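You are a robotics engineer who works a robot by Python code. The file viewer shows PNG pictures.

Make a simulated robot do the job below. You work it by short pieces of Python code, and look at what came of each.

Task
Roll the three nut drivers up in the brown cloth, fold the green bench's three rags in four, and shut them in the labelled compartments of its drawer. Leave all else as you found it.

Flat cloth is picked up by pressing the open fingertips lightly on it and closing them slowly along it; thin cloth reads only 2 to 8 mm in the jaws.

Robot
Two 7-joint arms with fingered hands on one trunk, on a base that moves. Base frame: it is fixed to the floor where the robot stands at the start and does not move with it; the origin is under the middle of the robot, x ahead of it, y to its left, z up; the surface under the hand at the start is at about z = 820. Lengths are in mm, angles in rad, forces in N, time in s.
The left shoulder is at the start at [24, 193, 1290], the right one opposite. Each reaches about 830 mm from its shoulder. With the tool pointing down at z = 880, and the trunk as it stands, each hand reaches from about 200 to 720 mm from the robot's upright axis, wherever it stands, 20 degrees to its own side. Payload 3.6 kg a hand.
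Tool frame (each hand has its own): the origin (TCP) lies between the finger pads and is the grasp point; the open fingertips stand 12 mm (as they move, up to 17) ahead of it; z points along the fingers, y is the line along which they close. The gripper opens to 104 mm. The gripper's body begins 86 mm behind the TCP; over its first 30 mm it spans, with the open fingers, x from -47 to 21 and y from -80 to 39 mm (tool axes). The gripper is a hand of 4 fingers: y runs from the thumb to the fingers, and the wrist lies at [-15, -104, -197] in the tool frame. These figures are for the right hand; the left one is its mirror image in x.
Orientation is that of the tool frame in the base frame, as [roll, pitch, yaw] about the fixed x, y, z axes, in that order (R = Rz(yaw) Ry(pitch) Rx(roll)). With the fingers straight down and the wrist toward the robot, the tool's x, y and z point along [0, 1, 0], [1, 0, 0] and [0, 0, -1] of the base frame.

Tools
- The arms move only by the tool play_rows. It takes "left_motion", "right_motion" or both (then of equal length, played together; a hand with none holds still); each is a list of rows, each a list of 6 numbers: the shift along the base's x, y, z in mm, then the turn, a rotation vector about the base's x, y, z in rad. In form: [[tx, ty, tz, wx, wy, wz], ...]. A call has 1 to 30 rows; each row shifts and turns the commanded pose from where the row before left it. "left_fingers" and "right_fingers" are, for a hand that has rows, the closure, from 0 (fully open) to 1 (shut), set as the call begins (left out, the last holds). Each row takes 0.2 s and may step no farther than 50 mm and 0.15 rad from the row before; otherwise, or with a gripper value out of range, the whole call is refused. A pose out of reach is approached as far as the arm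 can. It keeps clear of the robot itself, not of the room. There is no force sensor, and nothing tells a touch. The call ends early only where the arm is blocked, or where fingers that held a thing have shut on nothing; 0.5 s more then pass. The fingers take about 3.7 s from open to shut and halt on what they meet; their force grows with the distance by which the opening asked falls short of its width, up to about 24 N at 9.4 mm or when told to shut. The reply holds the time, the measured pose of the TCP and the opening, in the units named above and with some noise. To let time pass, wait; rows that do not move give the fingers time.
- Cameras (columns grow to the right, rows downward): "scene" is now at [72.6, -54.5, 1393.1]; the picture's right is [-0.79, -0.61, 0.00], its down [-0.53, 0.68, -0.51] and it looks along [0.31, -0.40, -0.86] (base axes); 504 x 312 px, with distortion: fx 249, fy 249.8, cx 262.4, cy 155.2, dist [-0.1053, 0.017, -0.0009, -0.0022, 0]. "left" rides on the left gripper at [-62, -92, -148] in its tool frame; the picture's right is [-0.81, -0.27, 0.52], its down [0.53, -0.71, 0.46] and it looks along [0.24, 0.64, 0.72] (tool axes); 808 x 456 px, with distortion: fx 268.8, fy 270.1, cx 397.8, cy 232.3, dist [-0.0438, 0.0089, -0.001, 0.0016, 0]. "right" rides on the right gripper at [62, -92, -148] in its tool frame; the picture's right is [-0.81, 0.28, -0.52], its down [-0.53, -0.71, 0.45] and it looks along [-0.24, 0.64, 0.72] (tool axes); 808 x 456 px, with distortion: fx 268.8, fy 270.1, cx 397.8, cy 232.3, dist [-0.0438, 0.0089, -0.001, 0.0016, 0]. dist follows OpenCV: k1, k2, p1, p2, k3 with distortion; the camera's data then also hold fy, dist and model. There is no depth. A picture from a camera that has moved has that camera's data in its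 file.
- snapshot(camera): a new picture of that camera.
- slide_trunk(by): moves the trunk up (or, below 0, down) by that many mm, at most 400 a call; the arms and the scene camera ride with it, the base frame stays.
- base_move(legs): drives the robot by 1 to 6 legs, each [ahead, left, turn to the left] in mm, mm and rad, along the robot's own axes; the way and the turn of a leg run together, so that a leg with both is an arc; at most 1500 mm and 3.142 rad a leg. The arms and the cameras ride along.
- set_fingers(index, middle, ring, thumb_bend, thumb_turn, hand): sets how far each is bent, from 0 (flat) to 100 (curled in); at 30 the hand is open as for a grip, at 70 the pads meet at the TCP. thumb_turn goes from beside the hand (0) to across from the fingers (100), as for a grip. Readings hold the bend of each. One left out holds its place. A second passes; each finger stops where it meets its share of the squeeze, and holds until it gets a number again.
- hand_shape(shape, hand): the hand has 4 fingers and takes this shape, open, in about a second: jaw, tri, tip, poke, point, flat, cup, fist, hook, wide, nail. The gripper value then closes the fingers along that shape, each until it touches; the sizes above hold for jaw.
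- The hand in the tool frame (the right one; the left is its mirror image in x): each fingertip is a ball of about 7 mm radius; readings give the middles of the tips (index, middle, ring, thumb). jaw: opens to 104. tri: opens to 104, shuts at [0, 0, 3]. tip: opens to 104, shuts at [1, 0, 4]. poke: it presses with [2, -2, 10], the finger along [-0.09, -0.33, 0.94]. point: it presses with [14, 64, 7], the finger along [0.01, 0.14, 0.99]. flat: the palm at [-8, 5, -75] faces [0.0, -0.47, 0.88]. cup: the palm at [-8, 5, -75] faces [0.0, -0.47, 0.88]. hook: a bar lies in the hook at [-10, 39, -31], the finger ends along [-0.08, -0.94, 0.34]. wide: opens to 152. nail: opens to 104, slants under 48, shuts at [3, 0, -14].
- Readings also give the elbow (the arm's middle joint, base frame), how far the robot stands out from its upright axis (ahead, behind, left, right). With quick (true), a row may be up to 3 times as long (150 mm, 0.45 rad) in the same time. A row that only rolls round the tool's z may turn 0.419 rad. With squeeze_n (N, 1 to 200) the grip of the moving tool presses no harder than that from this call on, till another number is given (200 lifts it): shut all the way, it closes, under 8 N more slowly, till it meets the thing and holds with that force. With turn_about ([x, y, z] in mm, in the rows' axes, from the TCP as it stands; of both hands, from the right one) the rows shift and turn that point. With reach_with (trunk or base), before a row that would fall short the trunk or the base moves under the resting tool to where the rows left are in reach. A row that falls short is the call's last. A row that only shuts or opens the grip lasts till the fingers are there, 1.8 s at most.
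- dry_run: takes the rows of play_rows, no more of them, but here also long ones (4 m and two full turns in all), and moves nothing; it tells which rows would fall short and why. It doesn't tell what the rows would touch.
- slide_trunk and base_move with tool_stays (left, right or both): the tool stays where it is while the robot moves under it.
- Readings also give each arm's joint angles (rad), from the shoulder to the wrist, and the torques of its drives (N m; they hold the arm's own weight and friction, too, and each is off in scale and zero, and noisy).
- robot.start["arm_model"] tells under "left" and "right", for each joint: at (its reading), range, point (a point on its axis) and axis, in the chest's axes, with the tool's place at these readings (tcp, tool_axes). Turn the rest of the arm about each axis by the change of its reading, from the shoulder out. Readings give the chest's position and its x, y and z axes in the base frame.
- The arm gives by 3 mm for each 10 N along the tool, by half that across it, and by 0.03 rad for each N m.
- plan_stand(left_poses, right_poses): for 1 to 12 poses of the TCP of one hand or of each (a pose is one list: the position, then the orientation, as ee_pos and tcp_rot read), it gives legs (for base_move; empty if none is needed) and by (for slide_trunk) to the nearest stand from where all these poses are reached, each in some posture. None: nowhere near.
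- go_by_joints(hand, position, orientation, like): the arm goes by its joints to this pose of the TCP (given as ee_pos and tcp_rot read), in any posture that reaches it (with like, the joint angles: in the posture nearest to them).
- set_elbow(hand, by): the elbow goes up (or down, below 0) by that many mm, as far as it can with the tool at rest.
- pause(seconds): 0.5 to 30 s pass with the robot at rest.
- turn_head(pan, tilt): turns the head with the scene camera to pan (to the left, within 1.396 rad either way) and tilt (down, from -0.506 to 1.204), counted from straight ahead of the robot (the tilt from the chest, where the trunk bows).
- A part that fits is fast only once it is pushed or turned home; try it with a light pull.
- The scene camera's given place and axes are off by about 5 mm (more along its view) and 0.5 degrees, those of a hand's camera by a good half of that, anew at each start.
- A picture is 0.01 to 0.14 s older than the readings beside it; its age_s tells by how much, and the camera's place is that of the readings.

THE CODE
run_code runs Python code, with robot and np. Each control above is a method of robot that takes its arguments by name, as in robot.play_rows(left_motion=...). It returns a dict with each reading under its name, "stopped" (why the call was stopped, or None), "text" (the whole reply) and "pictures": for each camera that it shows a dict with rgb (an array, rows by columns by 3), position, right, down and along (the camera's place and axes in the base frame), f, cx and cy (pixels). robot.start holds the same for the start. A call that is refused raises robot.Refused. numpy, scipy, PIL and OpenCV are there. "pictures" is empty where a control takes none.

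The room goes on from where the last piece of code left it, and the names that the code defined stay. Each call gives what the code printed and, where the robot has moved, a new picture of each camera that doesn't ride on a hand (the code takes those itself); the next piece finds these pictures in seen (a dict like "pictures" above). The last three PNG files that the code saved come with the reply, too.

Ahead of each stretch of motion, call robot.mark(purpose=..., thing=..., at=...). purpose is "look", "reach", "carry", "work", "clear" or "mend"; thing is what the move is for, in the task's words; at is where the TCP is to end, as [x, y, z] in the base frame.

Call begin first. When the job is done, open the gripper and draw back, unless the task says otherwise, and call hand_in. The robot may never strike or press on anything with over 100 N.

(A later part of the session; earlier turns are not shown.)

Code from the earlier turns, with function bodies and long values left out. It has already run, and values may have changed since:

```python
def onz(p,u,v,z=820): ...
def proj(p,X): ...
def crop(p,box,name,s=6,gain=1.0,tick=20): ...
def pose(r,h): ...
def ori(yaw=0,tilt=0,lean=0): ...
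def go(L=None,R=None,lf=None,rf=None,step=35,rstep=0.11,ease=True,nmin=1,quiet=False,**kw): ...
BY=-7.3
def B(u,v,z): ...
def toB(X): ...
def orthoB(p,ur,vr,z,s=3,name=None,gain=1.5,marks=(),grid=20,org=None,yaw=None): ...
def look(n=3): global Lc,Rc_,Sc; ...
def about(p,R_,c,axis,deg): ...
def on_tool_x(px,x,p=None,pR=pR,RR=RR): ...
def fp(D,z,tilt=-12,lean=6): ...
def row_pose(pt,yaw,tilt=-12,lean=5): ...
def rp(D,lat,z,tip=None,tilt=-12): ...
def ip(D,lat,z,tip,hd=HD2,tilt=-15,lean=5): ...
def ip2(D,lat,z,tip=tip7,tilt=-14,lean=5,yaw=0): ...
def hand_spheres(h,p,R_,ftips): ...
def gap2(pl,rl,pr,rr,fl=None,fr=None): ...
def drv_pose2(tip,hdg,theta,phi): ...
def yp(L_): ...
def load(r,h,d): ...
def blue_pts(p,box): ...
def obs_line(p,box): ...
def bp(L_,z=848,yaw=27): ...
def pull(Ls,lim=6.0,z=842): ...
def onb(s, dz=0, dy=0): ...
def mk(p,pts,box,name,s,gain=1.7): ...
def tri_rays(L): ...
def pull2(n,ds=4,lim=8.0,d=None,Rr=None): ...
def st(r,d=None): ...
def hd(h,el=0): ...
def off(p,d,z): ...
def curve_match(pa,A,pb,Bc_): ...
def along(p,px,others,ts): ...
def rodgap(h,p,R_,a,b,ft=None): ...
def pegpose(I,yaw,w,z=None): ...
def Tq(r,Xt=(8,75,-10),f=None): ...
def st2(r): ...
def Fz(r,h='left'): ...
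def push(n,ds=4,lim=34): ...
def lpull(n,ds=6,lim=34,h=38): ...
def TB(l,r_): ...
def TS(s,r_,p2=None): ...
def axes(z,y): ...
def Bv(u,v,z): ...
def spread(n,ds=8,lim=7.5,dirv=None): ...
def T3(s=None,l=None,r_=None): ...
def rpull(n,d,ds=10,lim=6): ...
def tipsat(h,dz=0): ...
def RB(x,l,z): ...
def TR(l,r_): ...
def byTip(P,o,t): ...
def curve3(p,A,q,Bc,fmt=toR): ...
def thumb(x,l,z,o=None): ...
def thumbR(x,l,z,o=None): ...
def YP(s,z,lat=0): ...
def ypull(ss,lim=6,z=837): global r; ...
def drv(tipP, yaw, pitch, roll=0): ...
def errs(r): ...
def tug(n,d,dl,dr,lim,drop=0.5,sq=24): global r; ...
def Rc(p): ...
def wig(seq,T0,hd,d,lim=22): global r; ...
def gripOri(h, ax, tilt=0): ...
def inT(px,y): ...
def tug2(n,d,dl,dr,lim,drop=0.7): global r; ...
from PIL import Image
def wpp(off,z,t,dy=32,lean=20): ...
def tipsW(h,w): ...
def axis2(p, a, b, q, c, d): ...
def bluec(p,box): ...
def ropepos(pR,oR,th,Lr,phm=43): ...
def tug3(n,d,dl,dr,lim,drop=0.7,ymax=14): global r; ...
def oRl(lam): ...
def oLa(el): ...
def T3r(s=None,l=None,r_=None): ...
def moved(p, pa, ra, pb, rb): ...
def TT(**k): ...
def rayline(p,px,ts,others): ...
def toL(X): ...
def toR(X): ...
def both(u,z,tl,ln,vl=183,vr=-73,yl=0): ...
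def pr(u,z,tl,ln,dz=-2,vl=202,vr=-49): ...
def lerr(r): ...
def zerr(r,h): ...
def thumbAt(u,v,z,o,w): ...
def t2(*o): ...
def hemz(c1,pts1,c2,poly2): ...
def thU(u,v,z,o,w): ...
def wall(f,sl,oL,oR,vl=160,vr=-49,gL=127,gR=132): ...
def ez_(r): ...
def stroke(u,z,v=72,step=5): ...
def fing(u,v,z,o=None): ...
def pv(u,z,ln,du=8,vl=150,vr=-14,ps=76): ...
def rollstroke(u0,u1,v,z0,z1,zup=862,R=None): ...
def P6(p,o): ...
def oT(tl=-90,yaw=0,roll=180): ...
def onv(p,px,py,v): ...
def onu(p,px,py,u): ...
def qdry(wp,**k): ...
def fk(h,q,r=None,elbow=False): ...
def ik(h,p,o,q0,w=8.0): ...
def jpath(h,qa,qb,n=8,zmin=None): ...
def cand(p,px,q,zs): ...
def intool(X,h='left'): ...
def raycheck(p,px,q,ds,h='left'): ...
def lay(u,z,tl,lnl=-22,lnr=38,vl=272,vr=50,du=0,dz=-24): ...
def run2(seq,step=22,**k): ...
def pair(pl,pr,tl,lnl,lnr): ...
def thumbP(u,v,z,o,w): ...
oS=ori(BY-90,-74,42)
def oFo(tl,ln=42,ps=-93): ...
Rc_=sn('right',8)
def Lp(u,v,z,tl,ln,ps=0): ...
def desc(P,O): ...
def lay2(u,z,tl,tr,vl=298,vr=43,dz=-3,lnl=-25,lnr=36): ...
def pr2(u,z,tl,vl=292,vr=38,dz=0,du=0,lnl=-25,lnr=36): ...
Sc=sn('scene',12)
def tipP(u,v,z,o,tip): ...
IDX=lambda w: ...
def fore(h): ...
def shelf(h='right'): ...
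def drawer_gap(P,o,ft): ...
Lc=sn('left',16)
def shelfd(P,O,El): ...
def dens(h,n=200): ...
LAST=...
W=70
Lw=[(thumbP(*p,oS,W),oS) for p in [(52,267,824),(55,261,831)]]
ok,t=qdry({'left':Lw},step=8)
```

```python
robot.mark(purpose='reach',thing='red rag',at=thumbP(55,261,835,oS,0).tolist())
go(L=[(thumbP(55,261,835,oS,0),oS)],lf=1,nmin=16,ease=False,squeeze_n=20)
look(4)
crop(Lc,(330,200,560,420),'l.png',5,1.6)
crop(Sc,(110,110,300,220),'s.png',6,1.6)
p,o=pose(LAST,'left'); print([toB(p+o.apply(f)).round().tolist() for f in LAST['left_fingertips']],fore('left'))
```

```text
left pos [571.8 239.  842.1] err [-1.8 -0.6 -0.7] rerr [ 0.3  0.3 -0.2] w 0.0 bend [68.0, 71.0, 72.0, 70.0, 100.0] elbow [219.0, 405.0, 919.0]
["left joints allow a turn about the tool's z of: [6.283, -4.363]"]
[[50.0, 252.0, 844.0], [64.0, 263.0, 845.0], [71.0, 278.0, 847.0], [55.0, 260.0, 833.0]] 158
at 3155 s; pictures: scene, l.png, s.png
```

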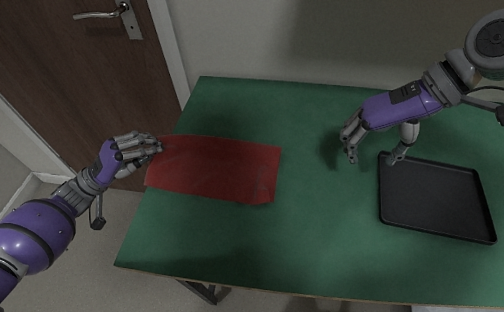

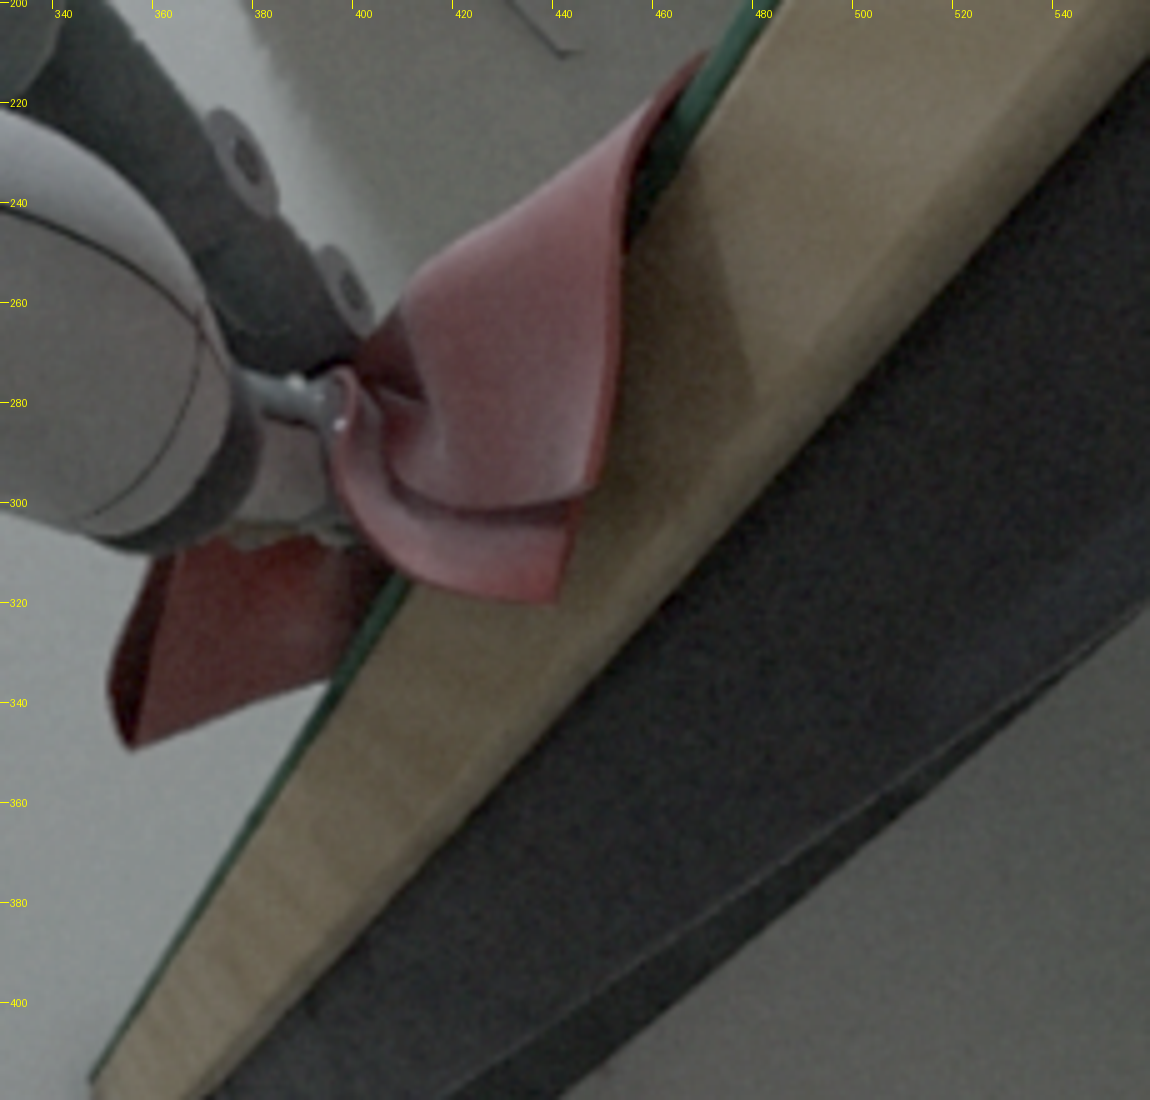

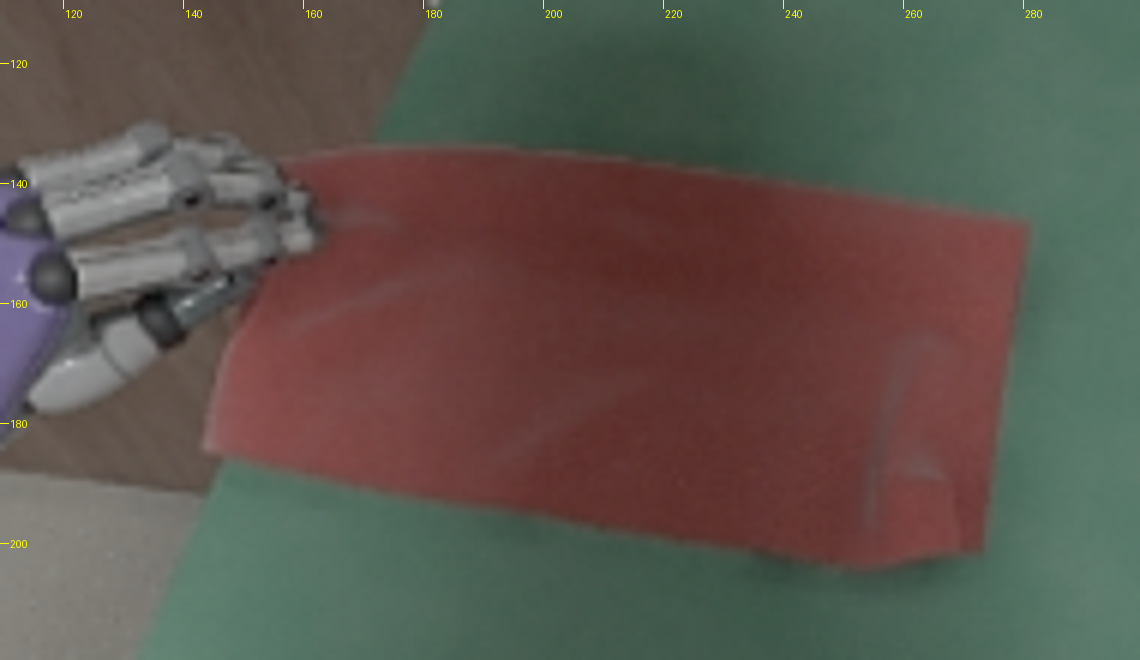

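```python
arc=[(54,246,870,-55),(52,206,908,-30),(49,158,921,-5),(46,108,905,15),(44,64,876,28)]
Lw=[(B(u,v,z),oFo(tl)) for u,v,z,tl in arc]
ok,t=qdry({'left':Lw+[(B(42,28,844),oFo(32))]},step=18); print(ok,t)
if ok:
    robot.mark(purpose='work',thing='red rag',at=B(42,28,844).tolist())
    go(L=Lw,step=18)
    look(4)
    crop(Lc,(250,120,700,456),'l.png',3,1.6)
    crop(Sc,(150,90,330,220),'s.png',6,1.6)
    Image.fromarray((255*(Rc_['rgb']/255.)**(1/1.5)).astype(np.uint8)).resize((1616,912),Image.BICUBIC).save('r.png')
    print(fore('left'))
```

```text
True every row is in reach
left pos [537.9  45.4 876. ] err [-1.8  0.1  0. ] rerr [ 0.2 -0.1  0.3] w 0.0 bend [68.0, 71.0, 72.0, 70.0, 100.0] elbow [370.0, 367.0, 1029.0]
["left joints allow a turn about the tool's z of: [3.84, -0.524]"]
220
at 3159 s; pictures: scene, l.png, s.png, r.png
```

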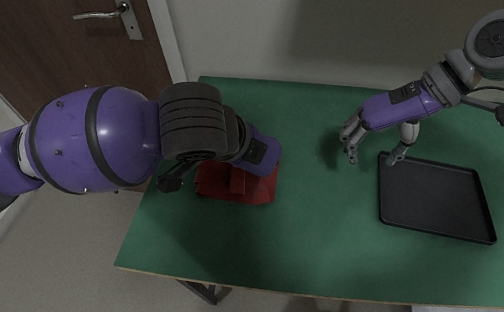

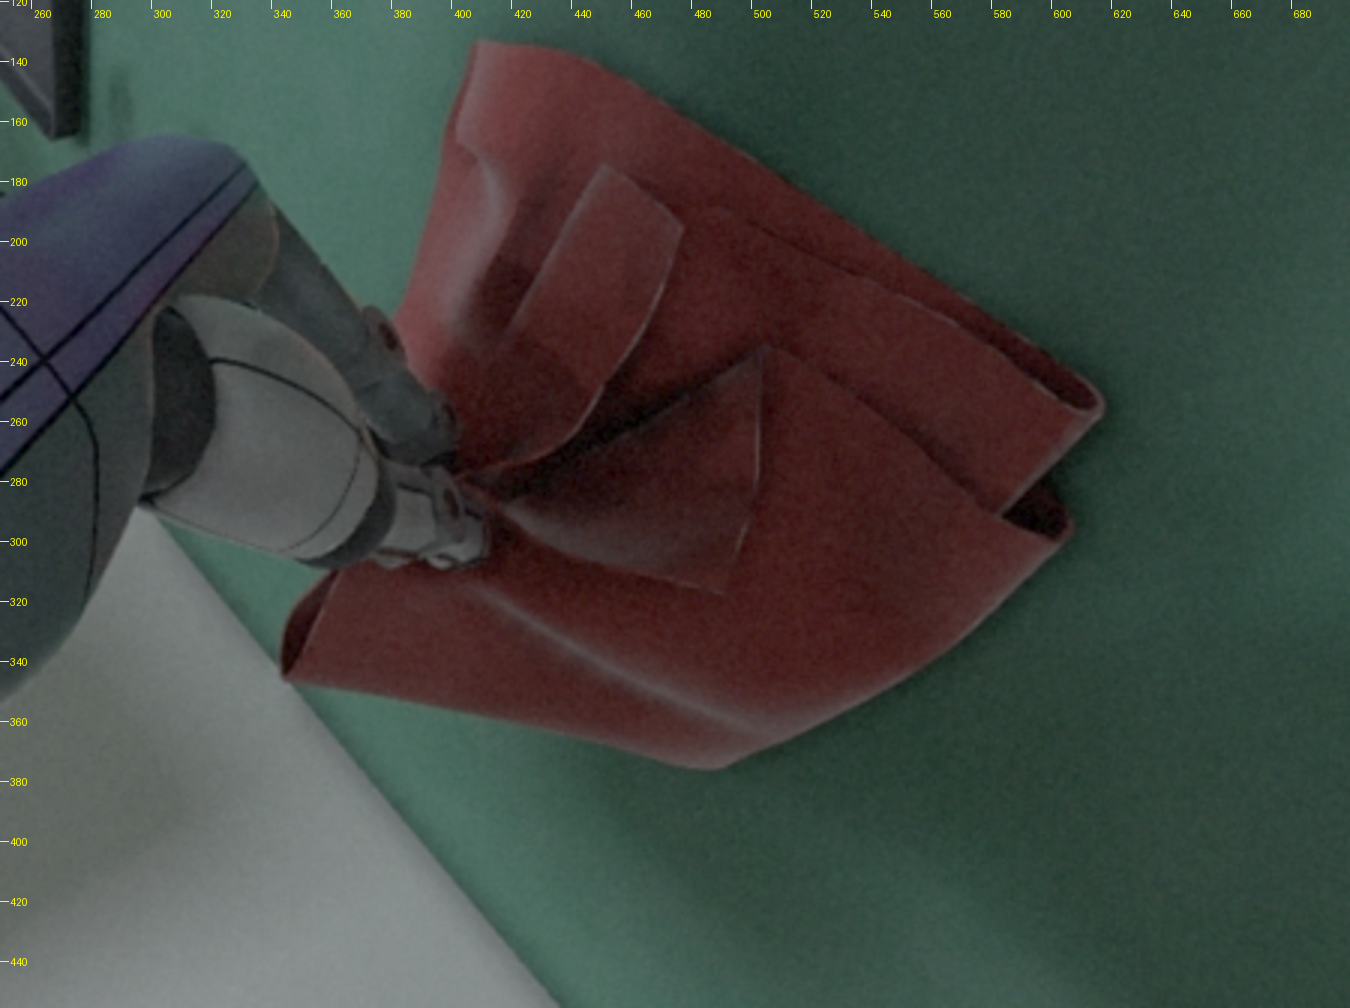

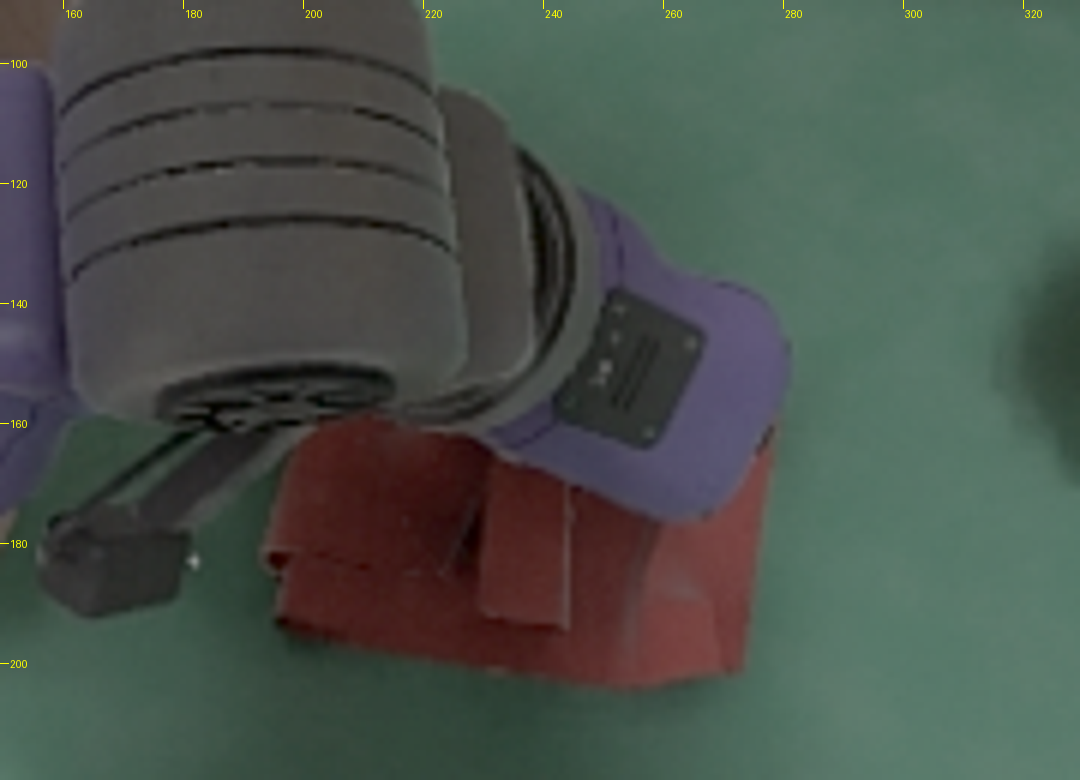

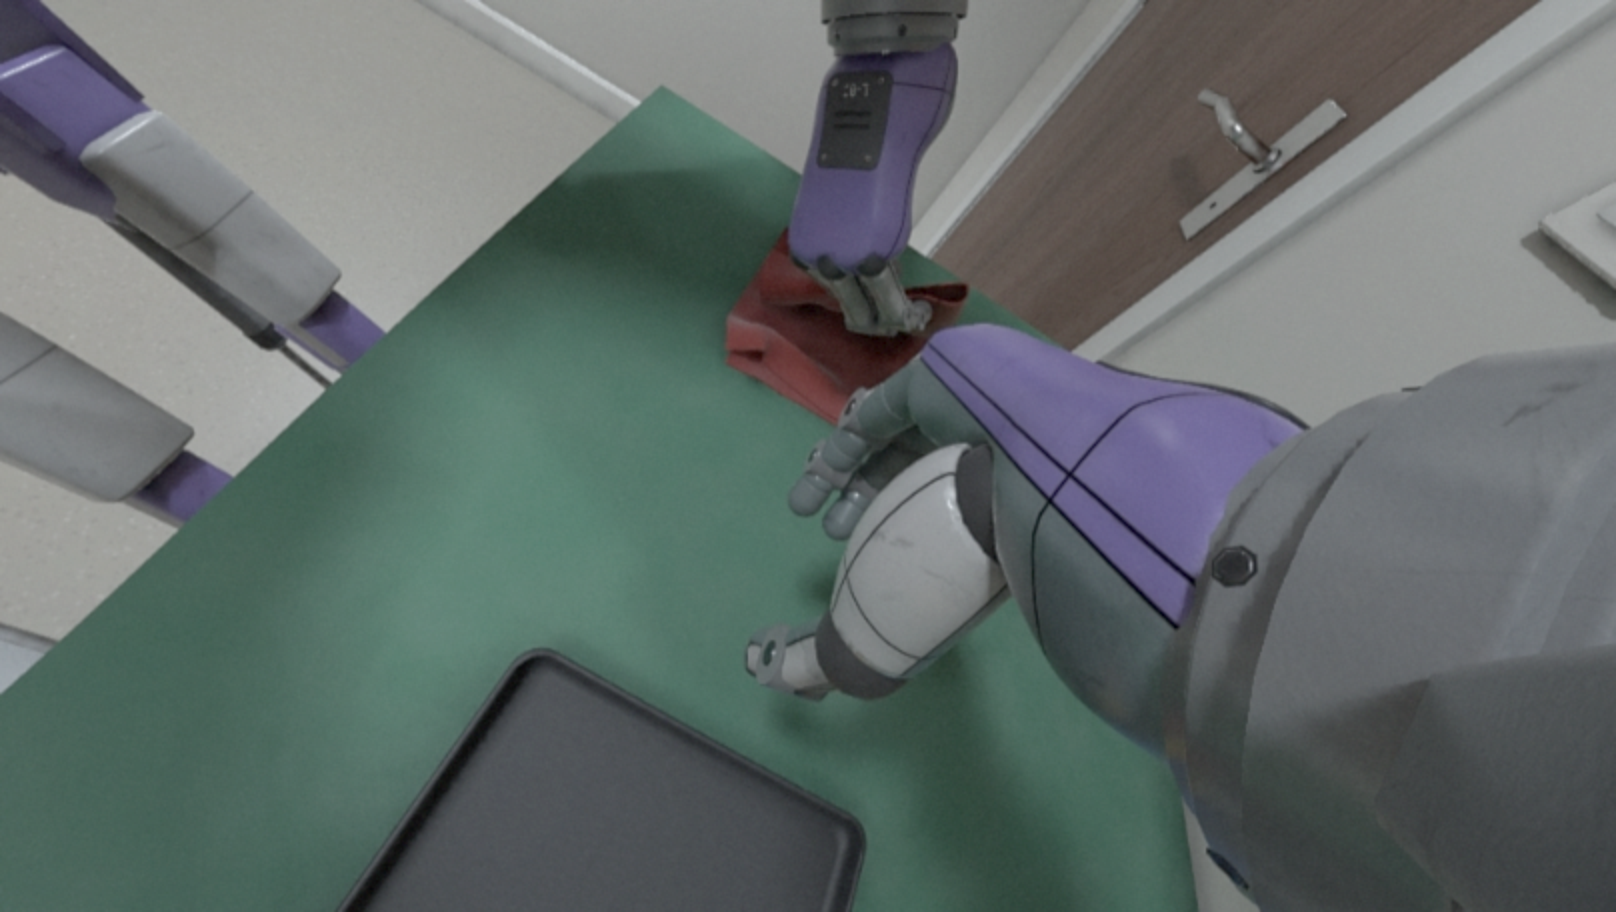

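```python
for px in [(504,235),(491,316),(451,175),(477,196),(617,256),(607,295),(487,375),(409,134)]: print(px,toB(onz(Lc,*px,835)).round())
Lw=[(B(42,42,866),oFo(36,28)),(B(41,24,850),oFo(42,18))]
ok,t=qdry({'left':Lw},step=10); print(ok,t)
if ok:
    robot.mark(purpose='work',thing='red rag',at=Lw[-1][0].tolist())
    go(L=Lw,step=12)
    look(4)
    crop(Lc,(250,120,700,456),'l.png',3,1.6)
    crop(Sc,(150,90,330,220),'s.png',6,1.6)
    crop(Rc_,(330,90,520,240),'r.png',6,1.6)
    print(fore('left'),gap2(*pose(LAST,'left'),*pose(LAST,'right')))
```

```text
(504, 235) [-15. 100. 835.]
(491, 316) [ 45. 123. 835.]
(451, 175) [-29.  53. 835.]
(477, 196) [-26.  74. 835.]
(617, 256) [-40. 148. 835.]
(607, 295) [-20. 158. 835.]
(487, 375) [100. 150. 835.]
(409, 134) [-37.  12. 835.]
True every row is in reach
left pos [530.    5.7 849.3] err [-1.6 -0.3 -0.7] rerr [0.1 0.1 0.1] w 0.0 bend [68.0, 71.0, 72.0, 70.0, 100.0] elbow [422.0, 246.0, 1032.0]
["left joints allow a turn about the tool's z of: [0.873, -0.698]"]
212 (np.float64(38.4), 24, 7)
at 3162 s; pictures: scene, l.png, s.png, r.png
```

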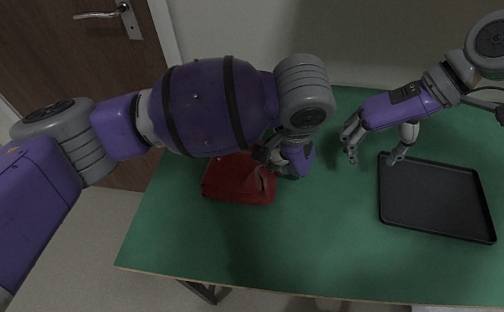

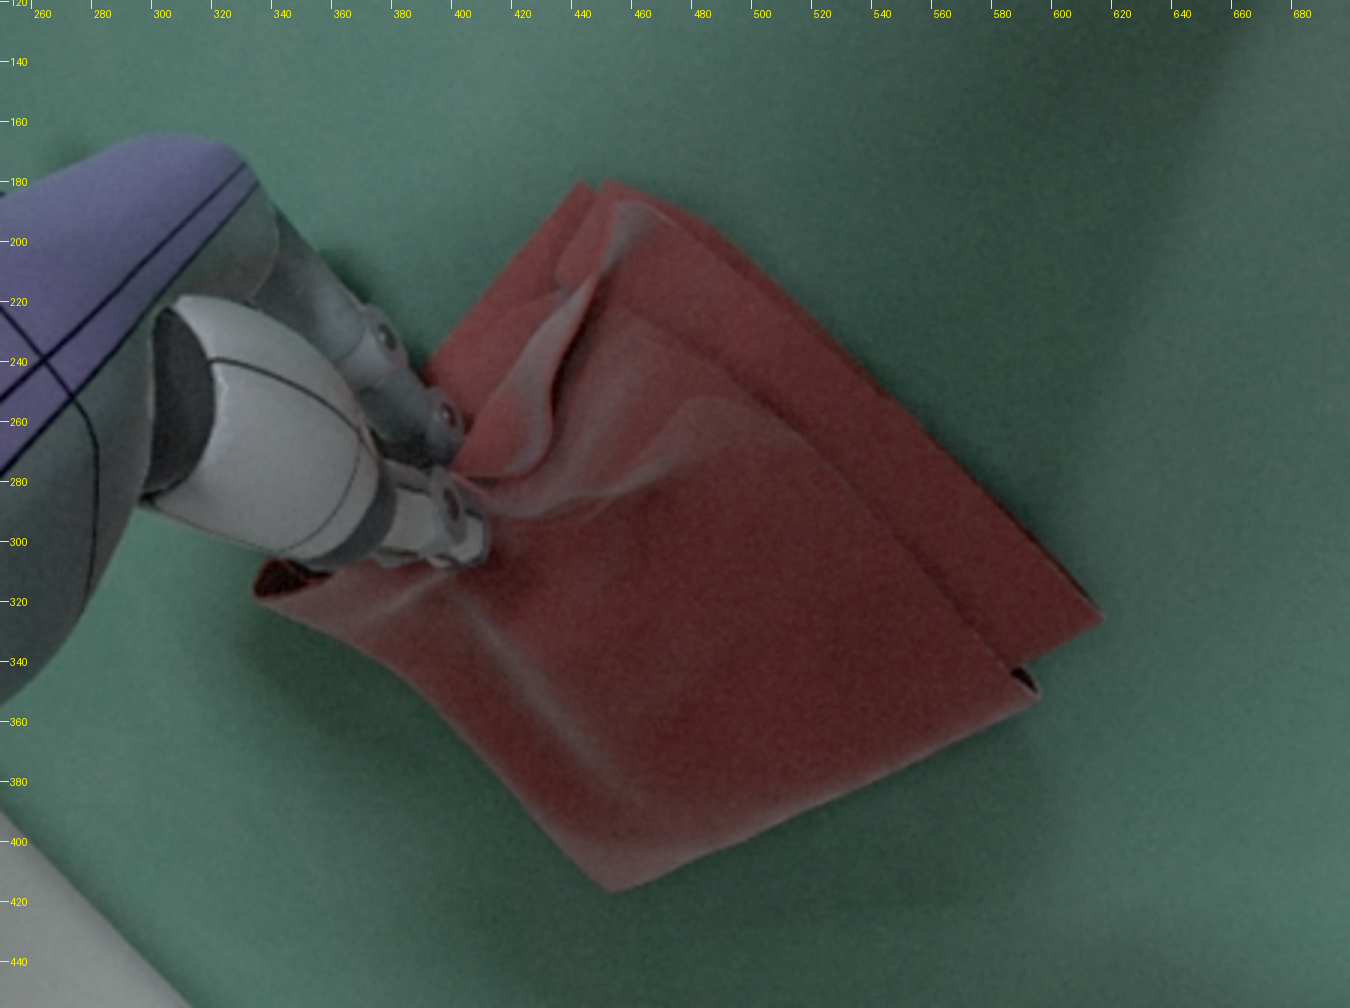

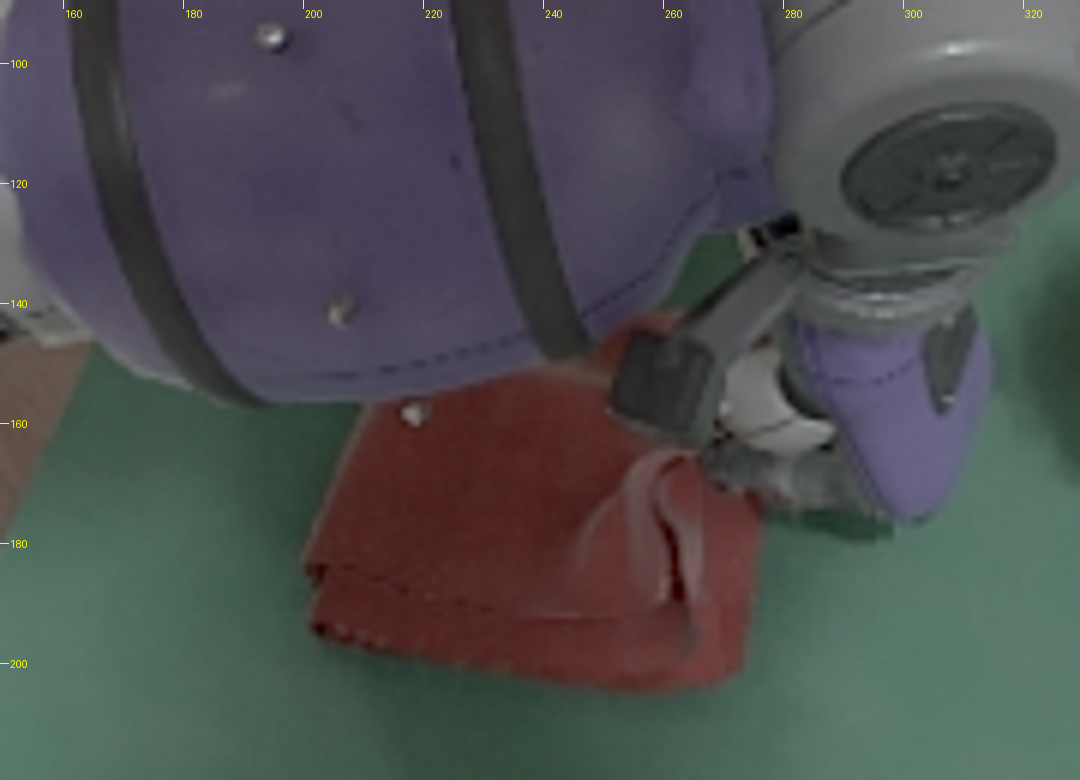

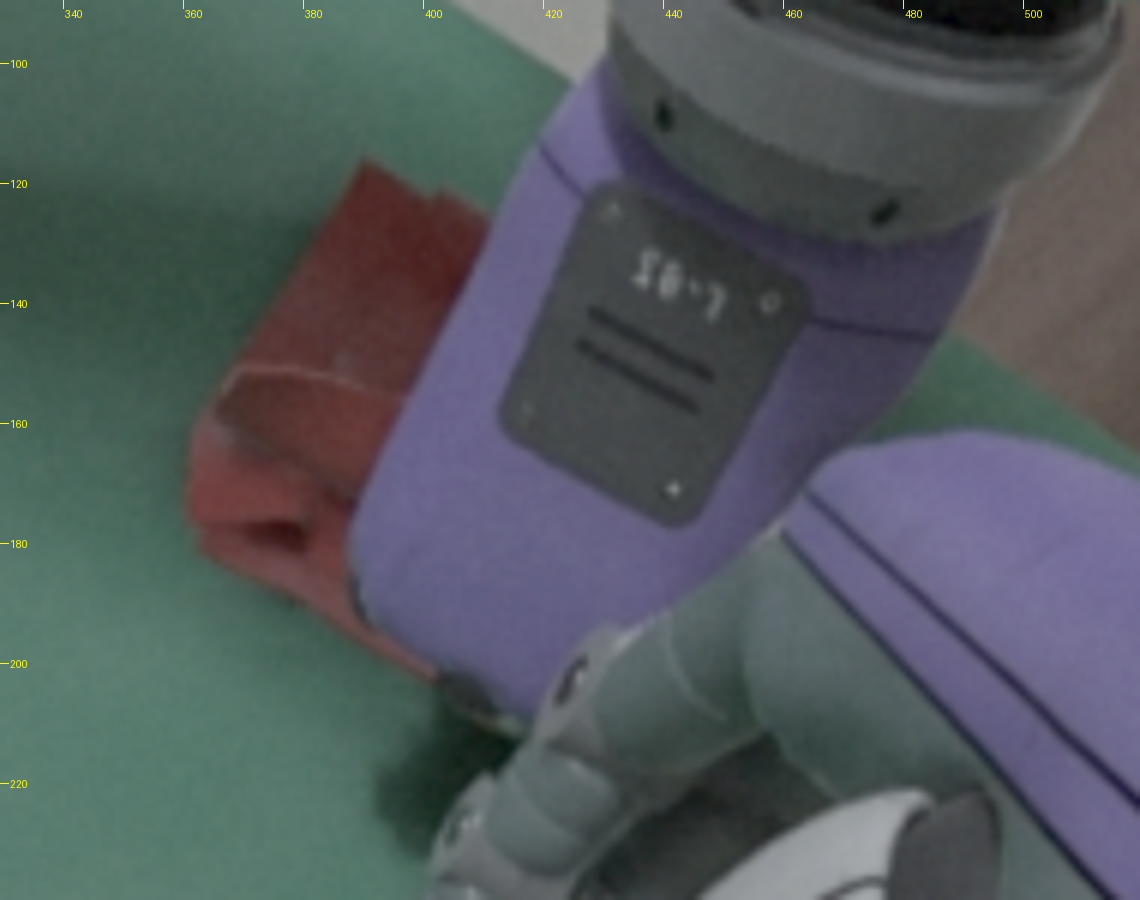

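```python
for px in [(617,326),(596,352),(453,416),(443,180),(452,180),(457,187),(458,224),(334,318)]: print(px,toB(onz(Lc,*px,828)).round())
PRr,ORr=pose(LAST,'right')
for u,v,z,tl,ln in [(41,24,850,42,18),(39,21,846,42,8),(39,21,848,46,8),(39,0,852,40,10),(39,-10,880,30,15),(39,0,920,15,20)]:
    A,ra=hand_spheres('left',B(u,v,z),oFo(tl,ln),LAST['left_fingertips'])
    print((u,v,z,tl,ln),'low',round((A[:,2]-ra).min()),gap2(B(u,v,z),oFo(tl,ln),PRr,ORr),qdry({'left':[(B(u,v,z),oFo(tl,ln))]},step=15))
```

```text
(617, 326) [-36. 140. 828.]
(596, 352) [-15. 148. 828.]
(453, 416) [112. 138. 828.]
(443, 180) [-32.   0. 828.]
(452, 180) [-36.   5. 828.]
(457, 187) [-34.  10. 828.]
(458, 224) [-17.  27. 828.]
(334, 318) [128.   5. 828.]
(41, 24, 850, 42, 18) low 834 (np.float64(38.7), 24, 7) (True, 'every row is in reach')
(39, 21, 846, 42, 8) low 831 (np.float64(35.1), 24, 12) (True, 'every row is in reach')
(39, 21, 848, 46, 8) low 833 (np.float64(30.1), 25, 12) (True, 'every row is in reach')
(39, 0, 852, 40, 10) low 837 (np.float64(16.5), 24, 7) (True, 'every row is in reach')
(39, -10, 880, 30, 15) low 864 (np.float64(11.9), 23, 7) (True, 'every row is in reach')
(39, 0, 920, 15, 20) low 904 (np.float64(51.1), 23, 9) (True, 'every row is in reach')
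at 3162 s; pictures: scene
```

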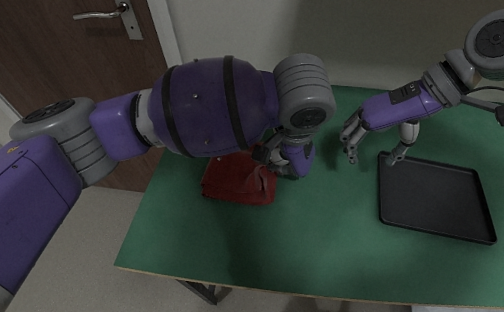

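```python
robot.mark(purpose='work',thing='red rag',at=B(39,22,844).tolist())
go(L=[(B(39,22,844),oFo(40,10))],step=8)
robot.mark(purpose='clear',thing='red rag',at=B(39,-12,850).tolist())
r=robot.set_fingers(thumb_bend=45,hand='left'); LAST=r; print(r['left_bend'],r['left_fingertips'])
look(4)
crop(Lc,(250,120,700,456),'l.png',3,1.6)
crop(Sc,(150,90,330,220),'s.png',6,1.6)
```

```text
left pos [527.5   4.7 843.4] err [-1.9  0.4 -0.6] rerr [ 0.1 -0.1  0.2] w 0.0 bend [68.0, 71.0, 72.0, 70.0, 100.0] elbow [422.0, 238.0, 1027.0]
["left joints allow a turn about the tool's z of: [1.047, -0.698]"]
[73.0, 73.0, 72.0, 54.0, 100.0] [[-5.1, -7.2, 0.7], [10.5, -5.4, 1.0], [27.1, 0.2, -0.4], [5.2, -40.4, 3.4]]
at 3164 s; pictures: scene, l.png, s.png
```

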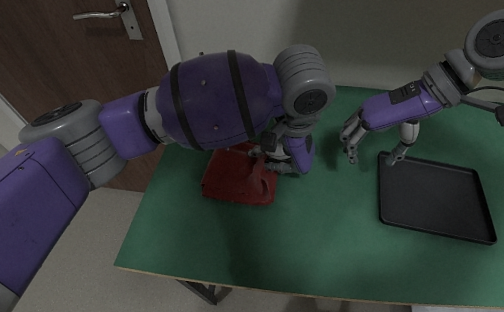

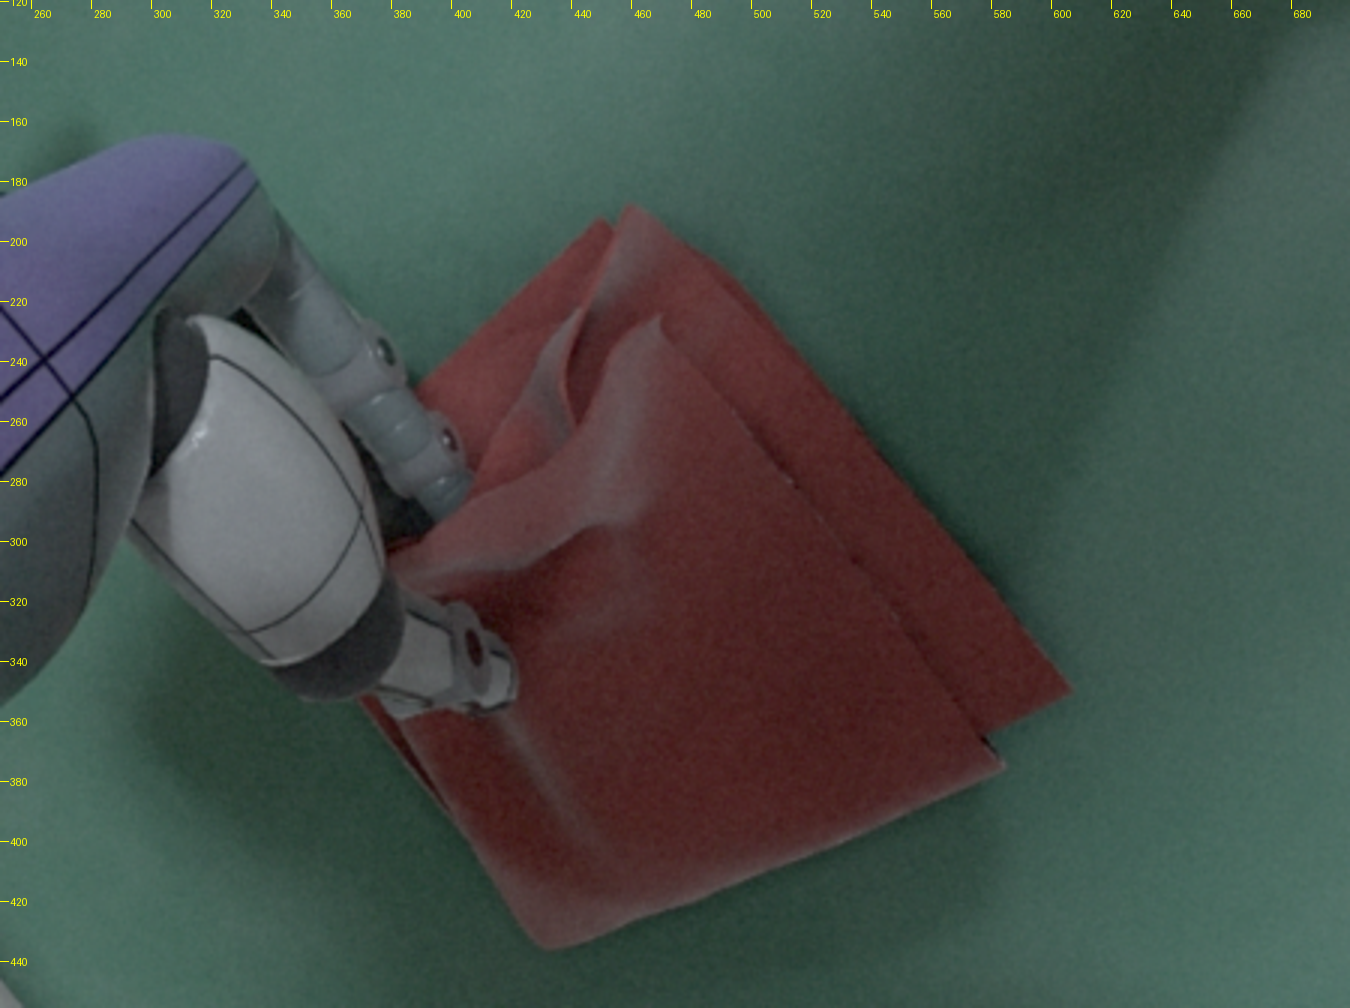

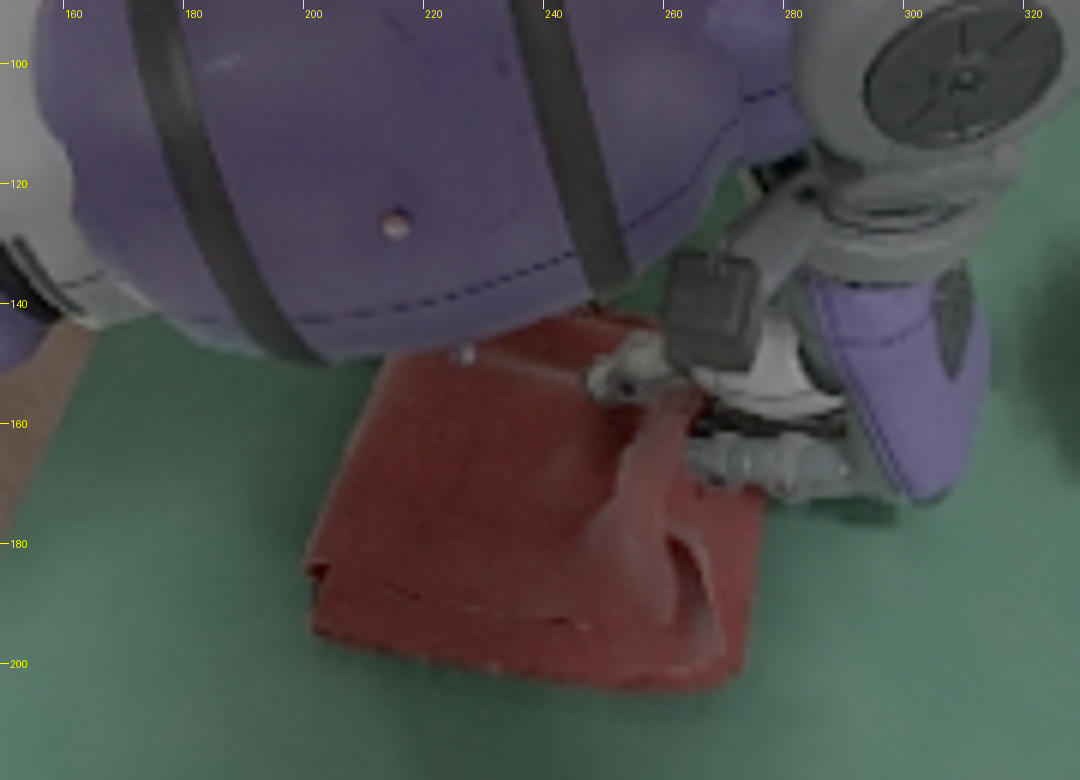

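```python
Lw=[(B(39,0,842),oFo(34,10)),(B(39,-24,842),oFo(22,10))]
for P,O in Lw:
    A,ra=hand_spheres('left',P,O,LAST['left_fingertips'])
    print('low',round((A[:,2]-ra).min()),gap2(P,O,PRr,ORr),toB(P+O.apply(LAST['left_fingertips'][3])).round())
ok,t=qdry({'left':Lw},step=10); print(ok,t)
if ok and min(gap2(P,O,PRr,ORr)[0] for P,O in Lw)>12:
    go(L=Lw,step=10)
    look(4)
    crop(Lc,(250,120,700,456),'l.png',3,1.6)
    crop(Sc,(150,90,330,220),'s.png',6,1.6)
```

```text
low 838 (np.float64(26.7), 24, 12) [ 47.  35. 863.]
low 836 (np.float64(14.5), 23, 11) [ 47.  14. 855.]
True every row is in reach
left pos [521.7 -41.3 841.4] err [-1.8  0.1 -0.6] rerr [ 0.5 -0.1  0.2] w 21.0 bend [73.0, 73.0, 72.0, 54.0, 100.0] elbow [411.0, 250.0, 1005.0]
["left joints allow a turn about the tool's z of: [1.396, -0.698]"]
at 3165 s; pictures: scene, l.png, s.png
```

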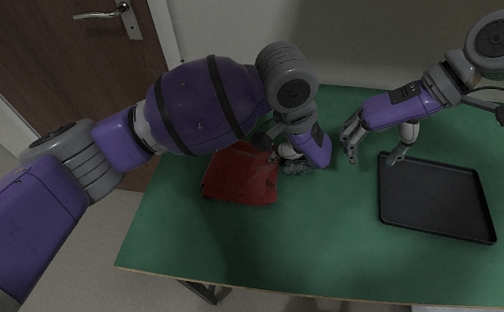

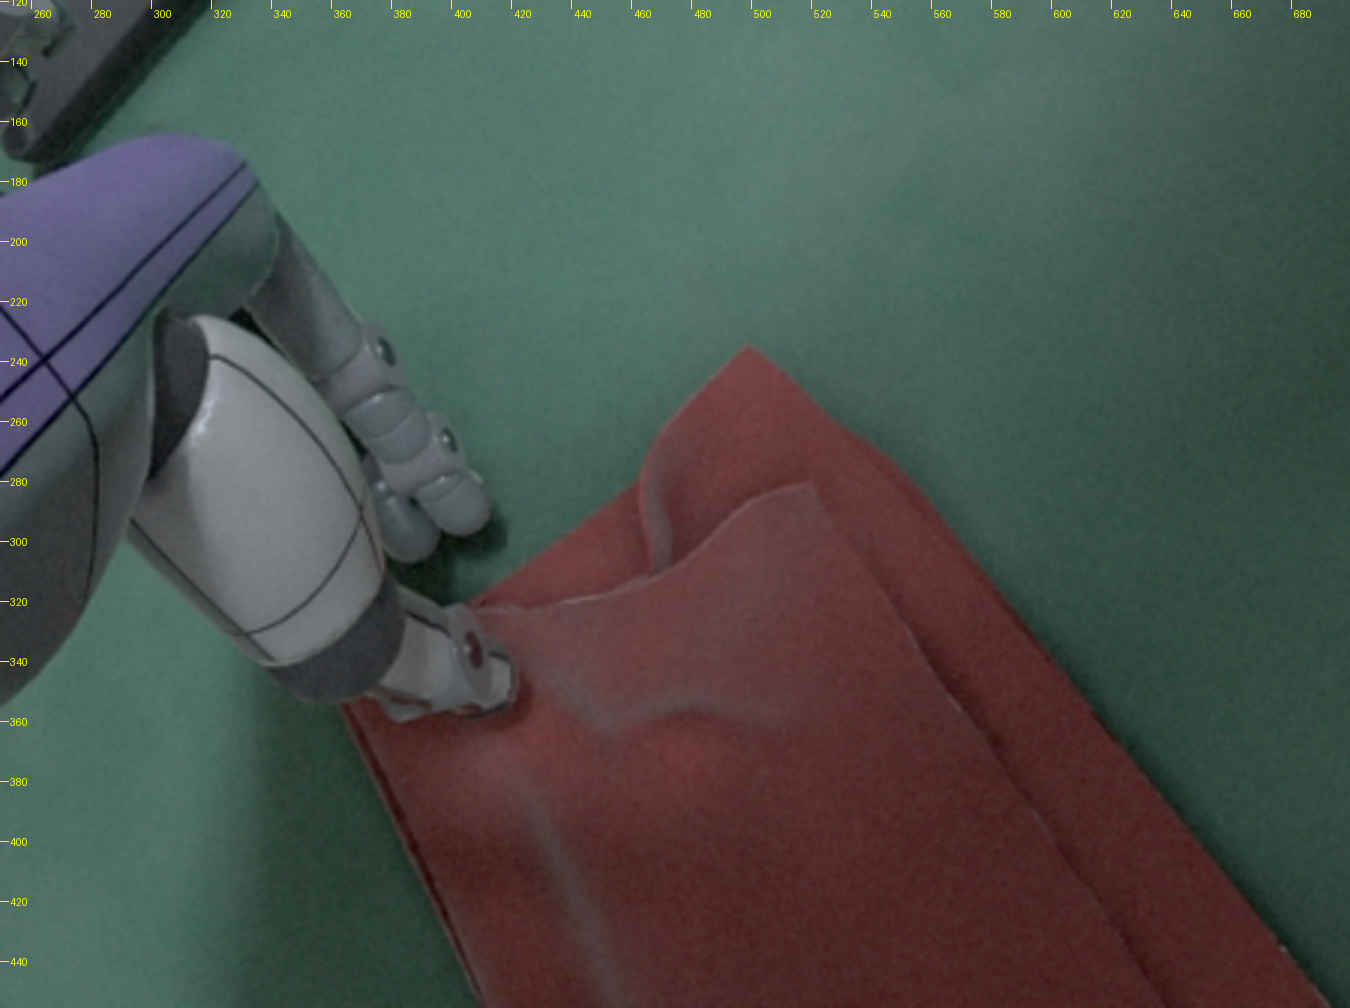

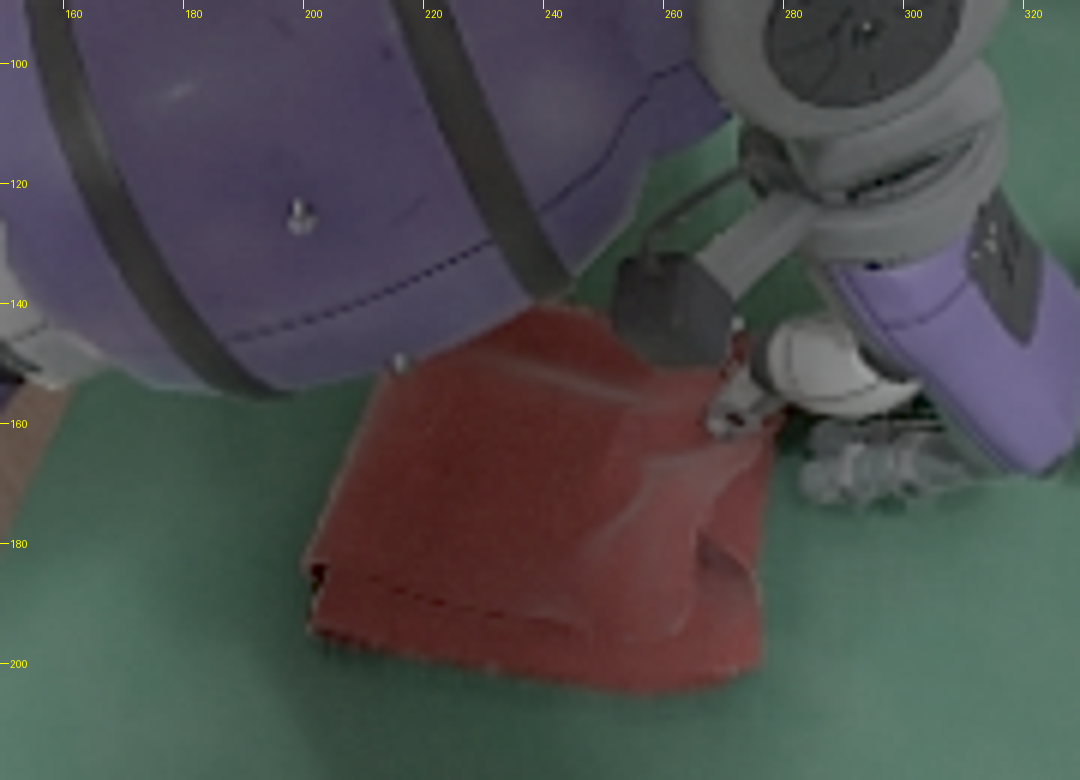

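```python
Lw=[(B(39,-20,872),oFo(14,10)),(B(35,30,930),oFo(-4,15)),(B(10,160,975),ori(BY-72,-18,12)),(B(-50,300,990),ori(BY-40,-25,0))]
print([gap2(P,O,PRr,ORr)[0] for P,O in Lw])
ok,t=qdry({'left':Lw},step=32); print(ok,t)
if ok:
    robot.mark(purpose='clear',thing='red rag',at=Lw[-1][0].tolist())
    go(L=Lw,step=32)
    look(4)
    orthoB(Sc,(-70,160),(-40,190),828,4,'o.png')
    crop(Rc_,(330,90,520,240),'r.png',6,1.6)
    Image.fromarray((255*(Lc['rgb']/255.)**(1/1.5)).astype(np.uint8)).resize((1616,912),Image.BICUBIC).save('l.png')
```

```text
[np.float64(23.4), np.float64(106.0), np.float64(259.2), np.float64(406.6)]
True every row is in reach
left pos [474.6 291.9 989. ] err [-1.8  0.6 -1. ] rerr [ 0.3  0.  -0. ] w 21.0 bend [73.0, 73.0, 72.0, 54.0, 100.0] elbow [96.0, 495.0, 1212.0]
["left joints allow a turn about the tool's z of: [4.363, -0.873]"]
at 3169 s; pictures: scene, o.png, r.png, l.png
```

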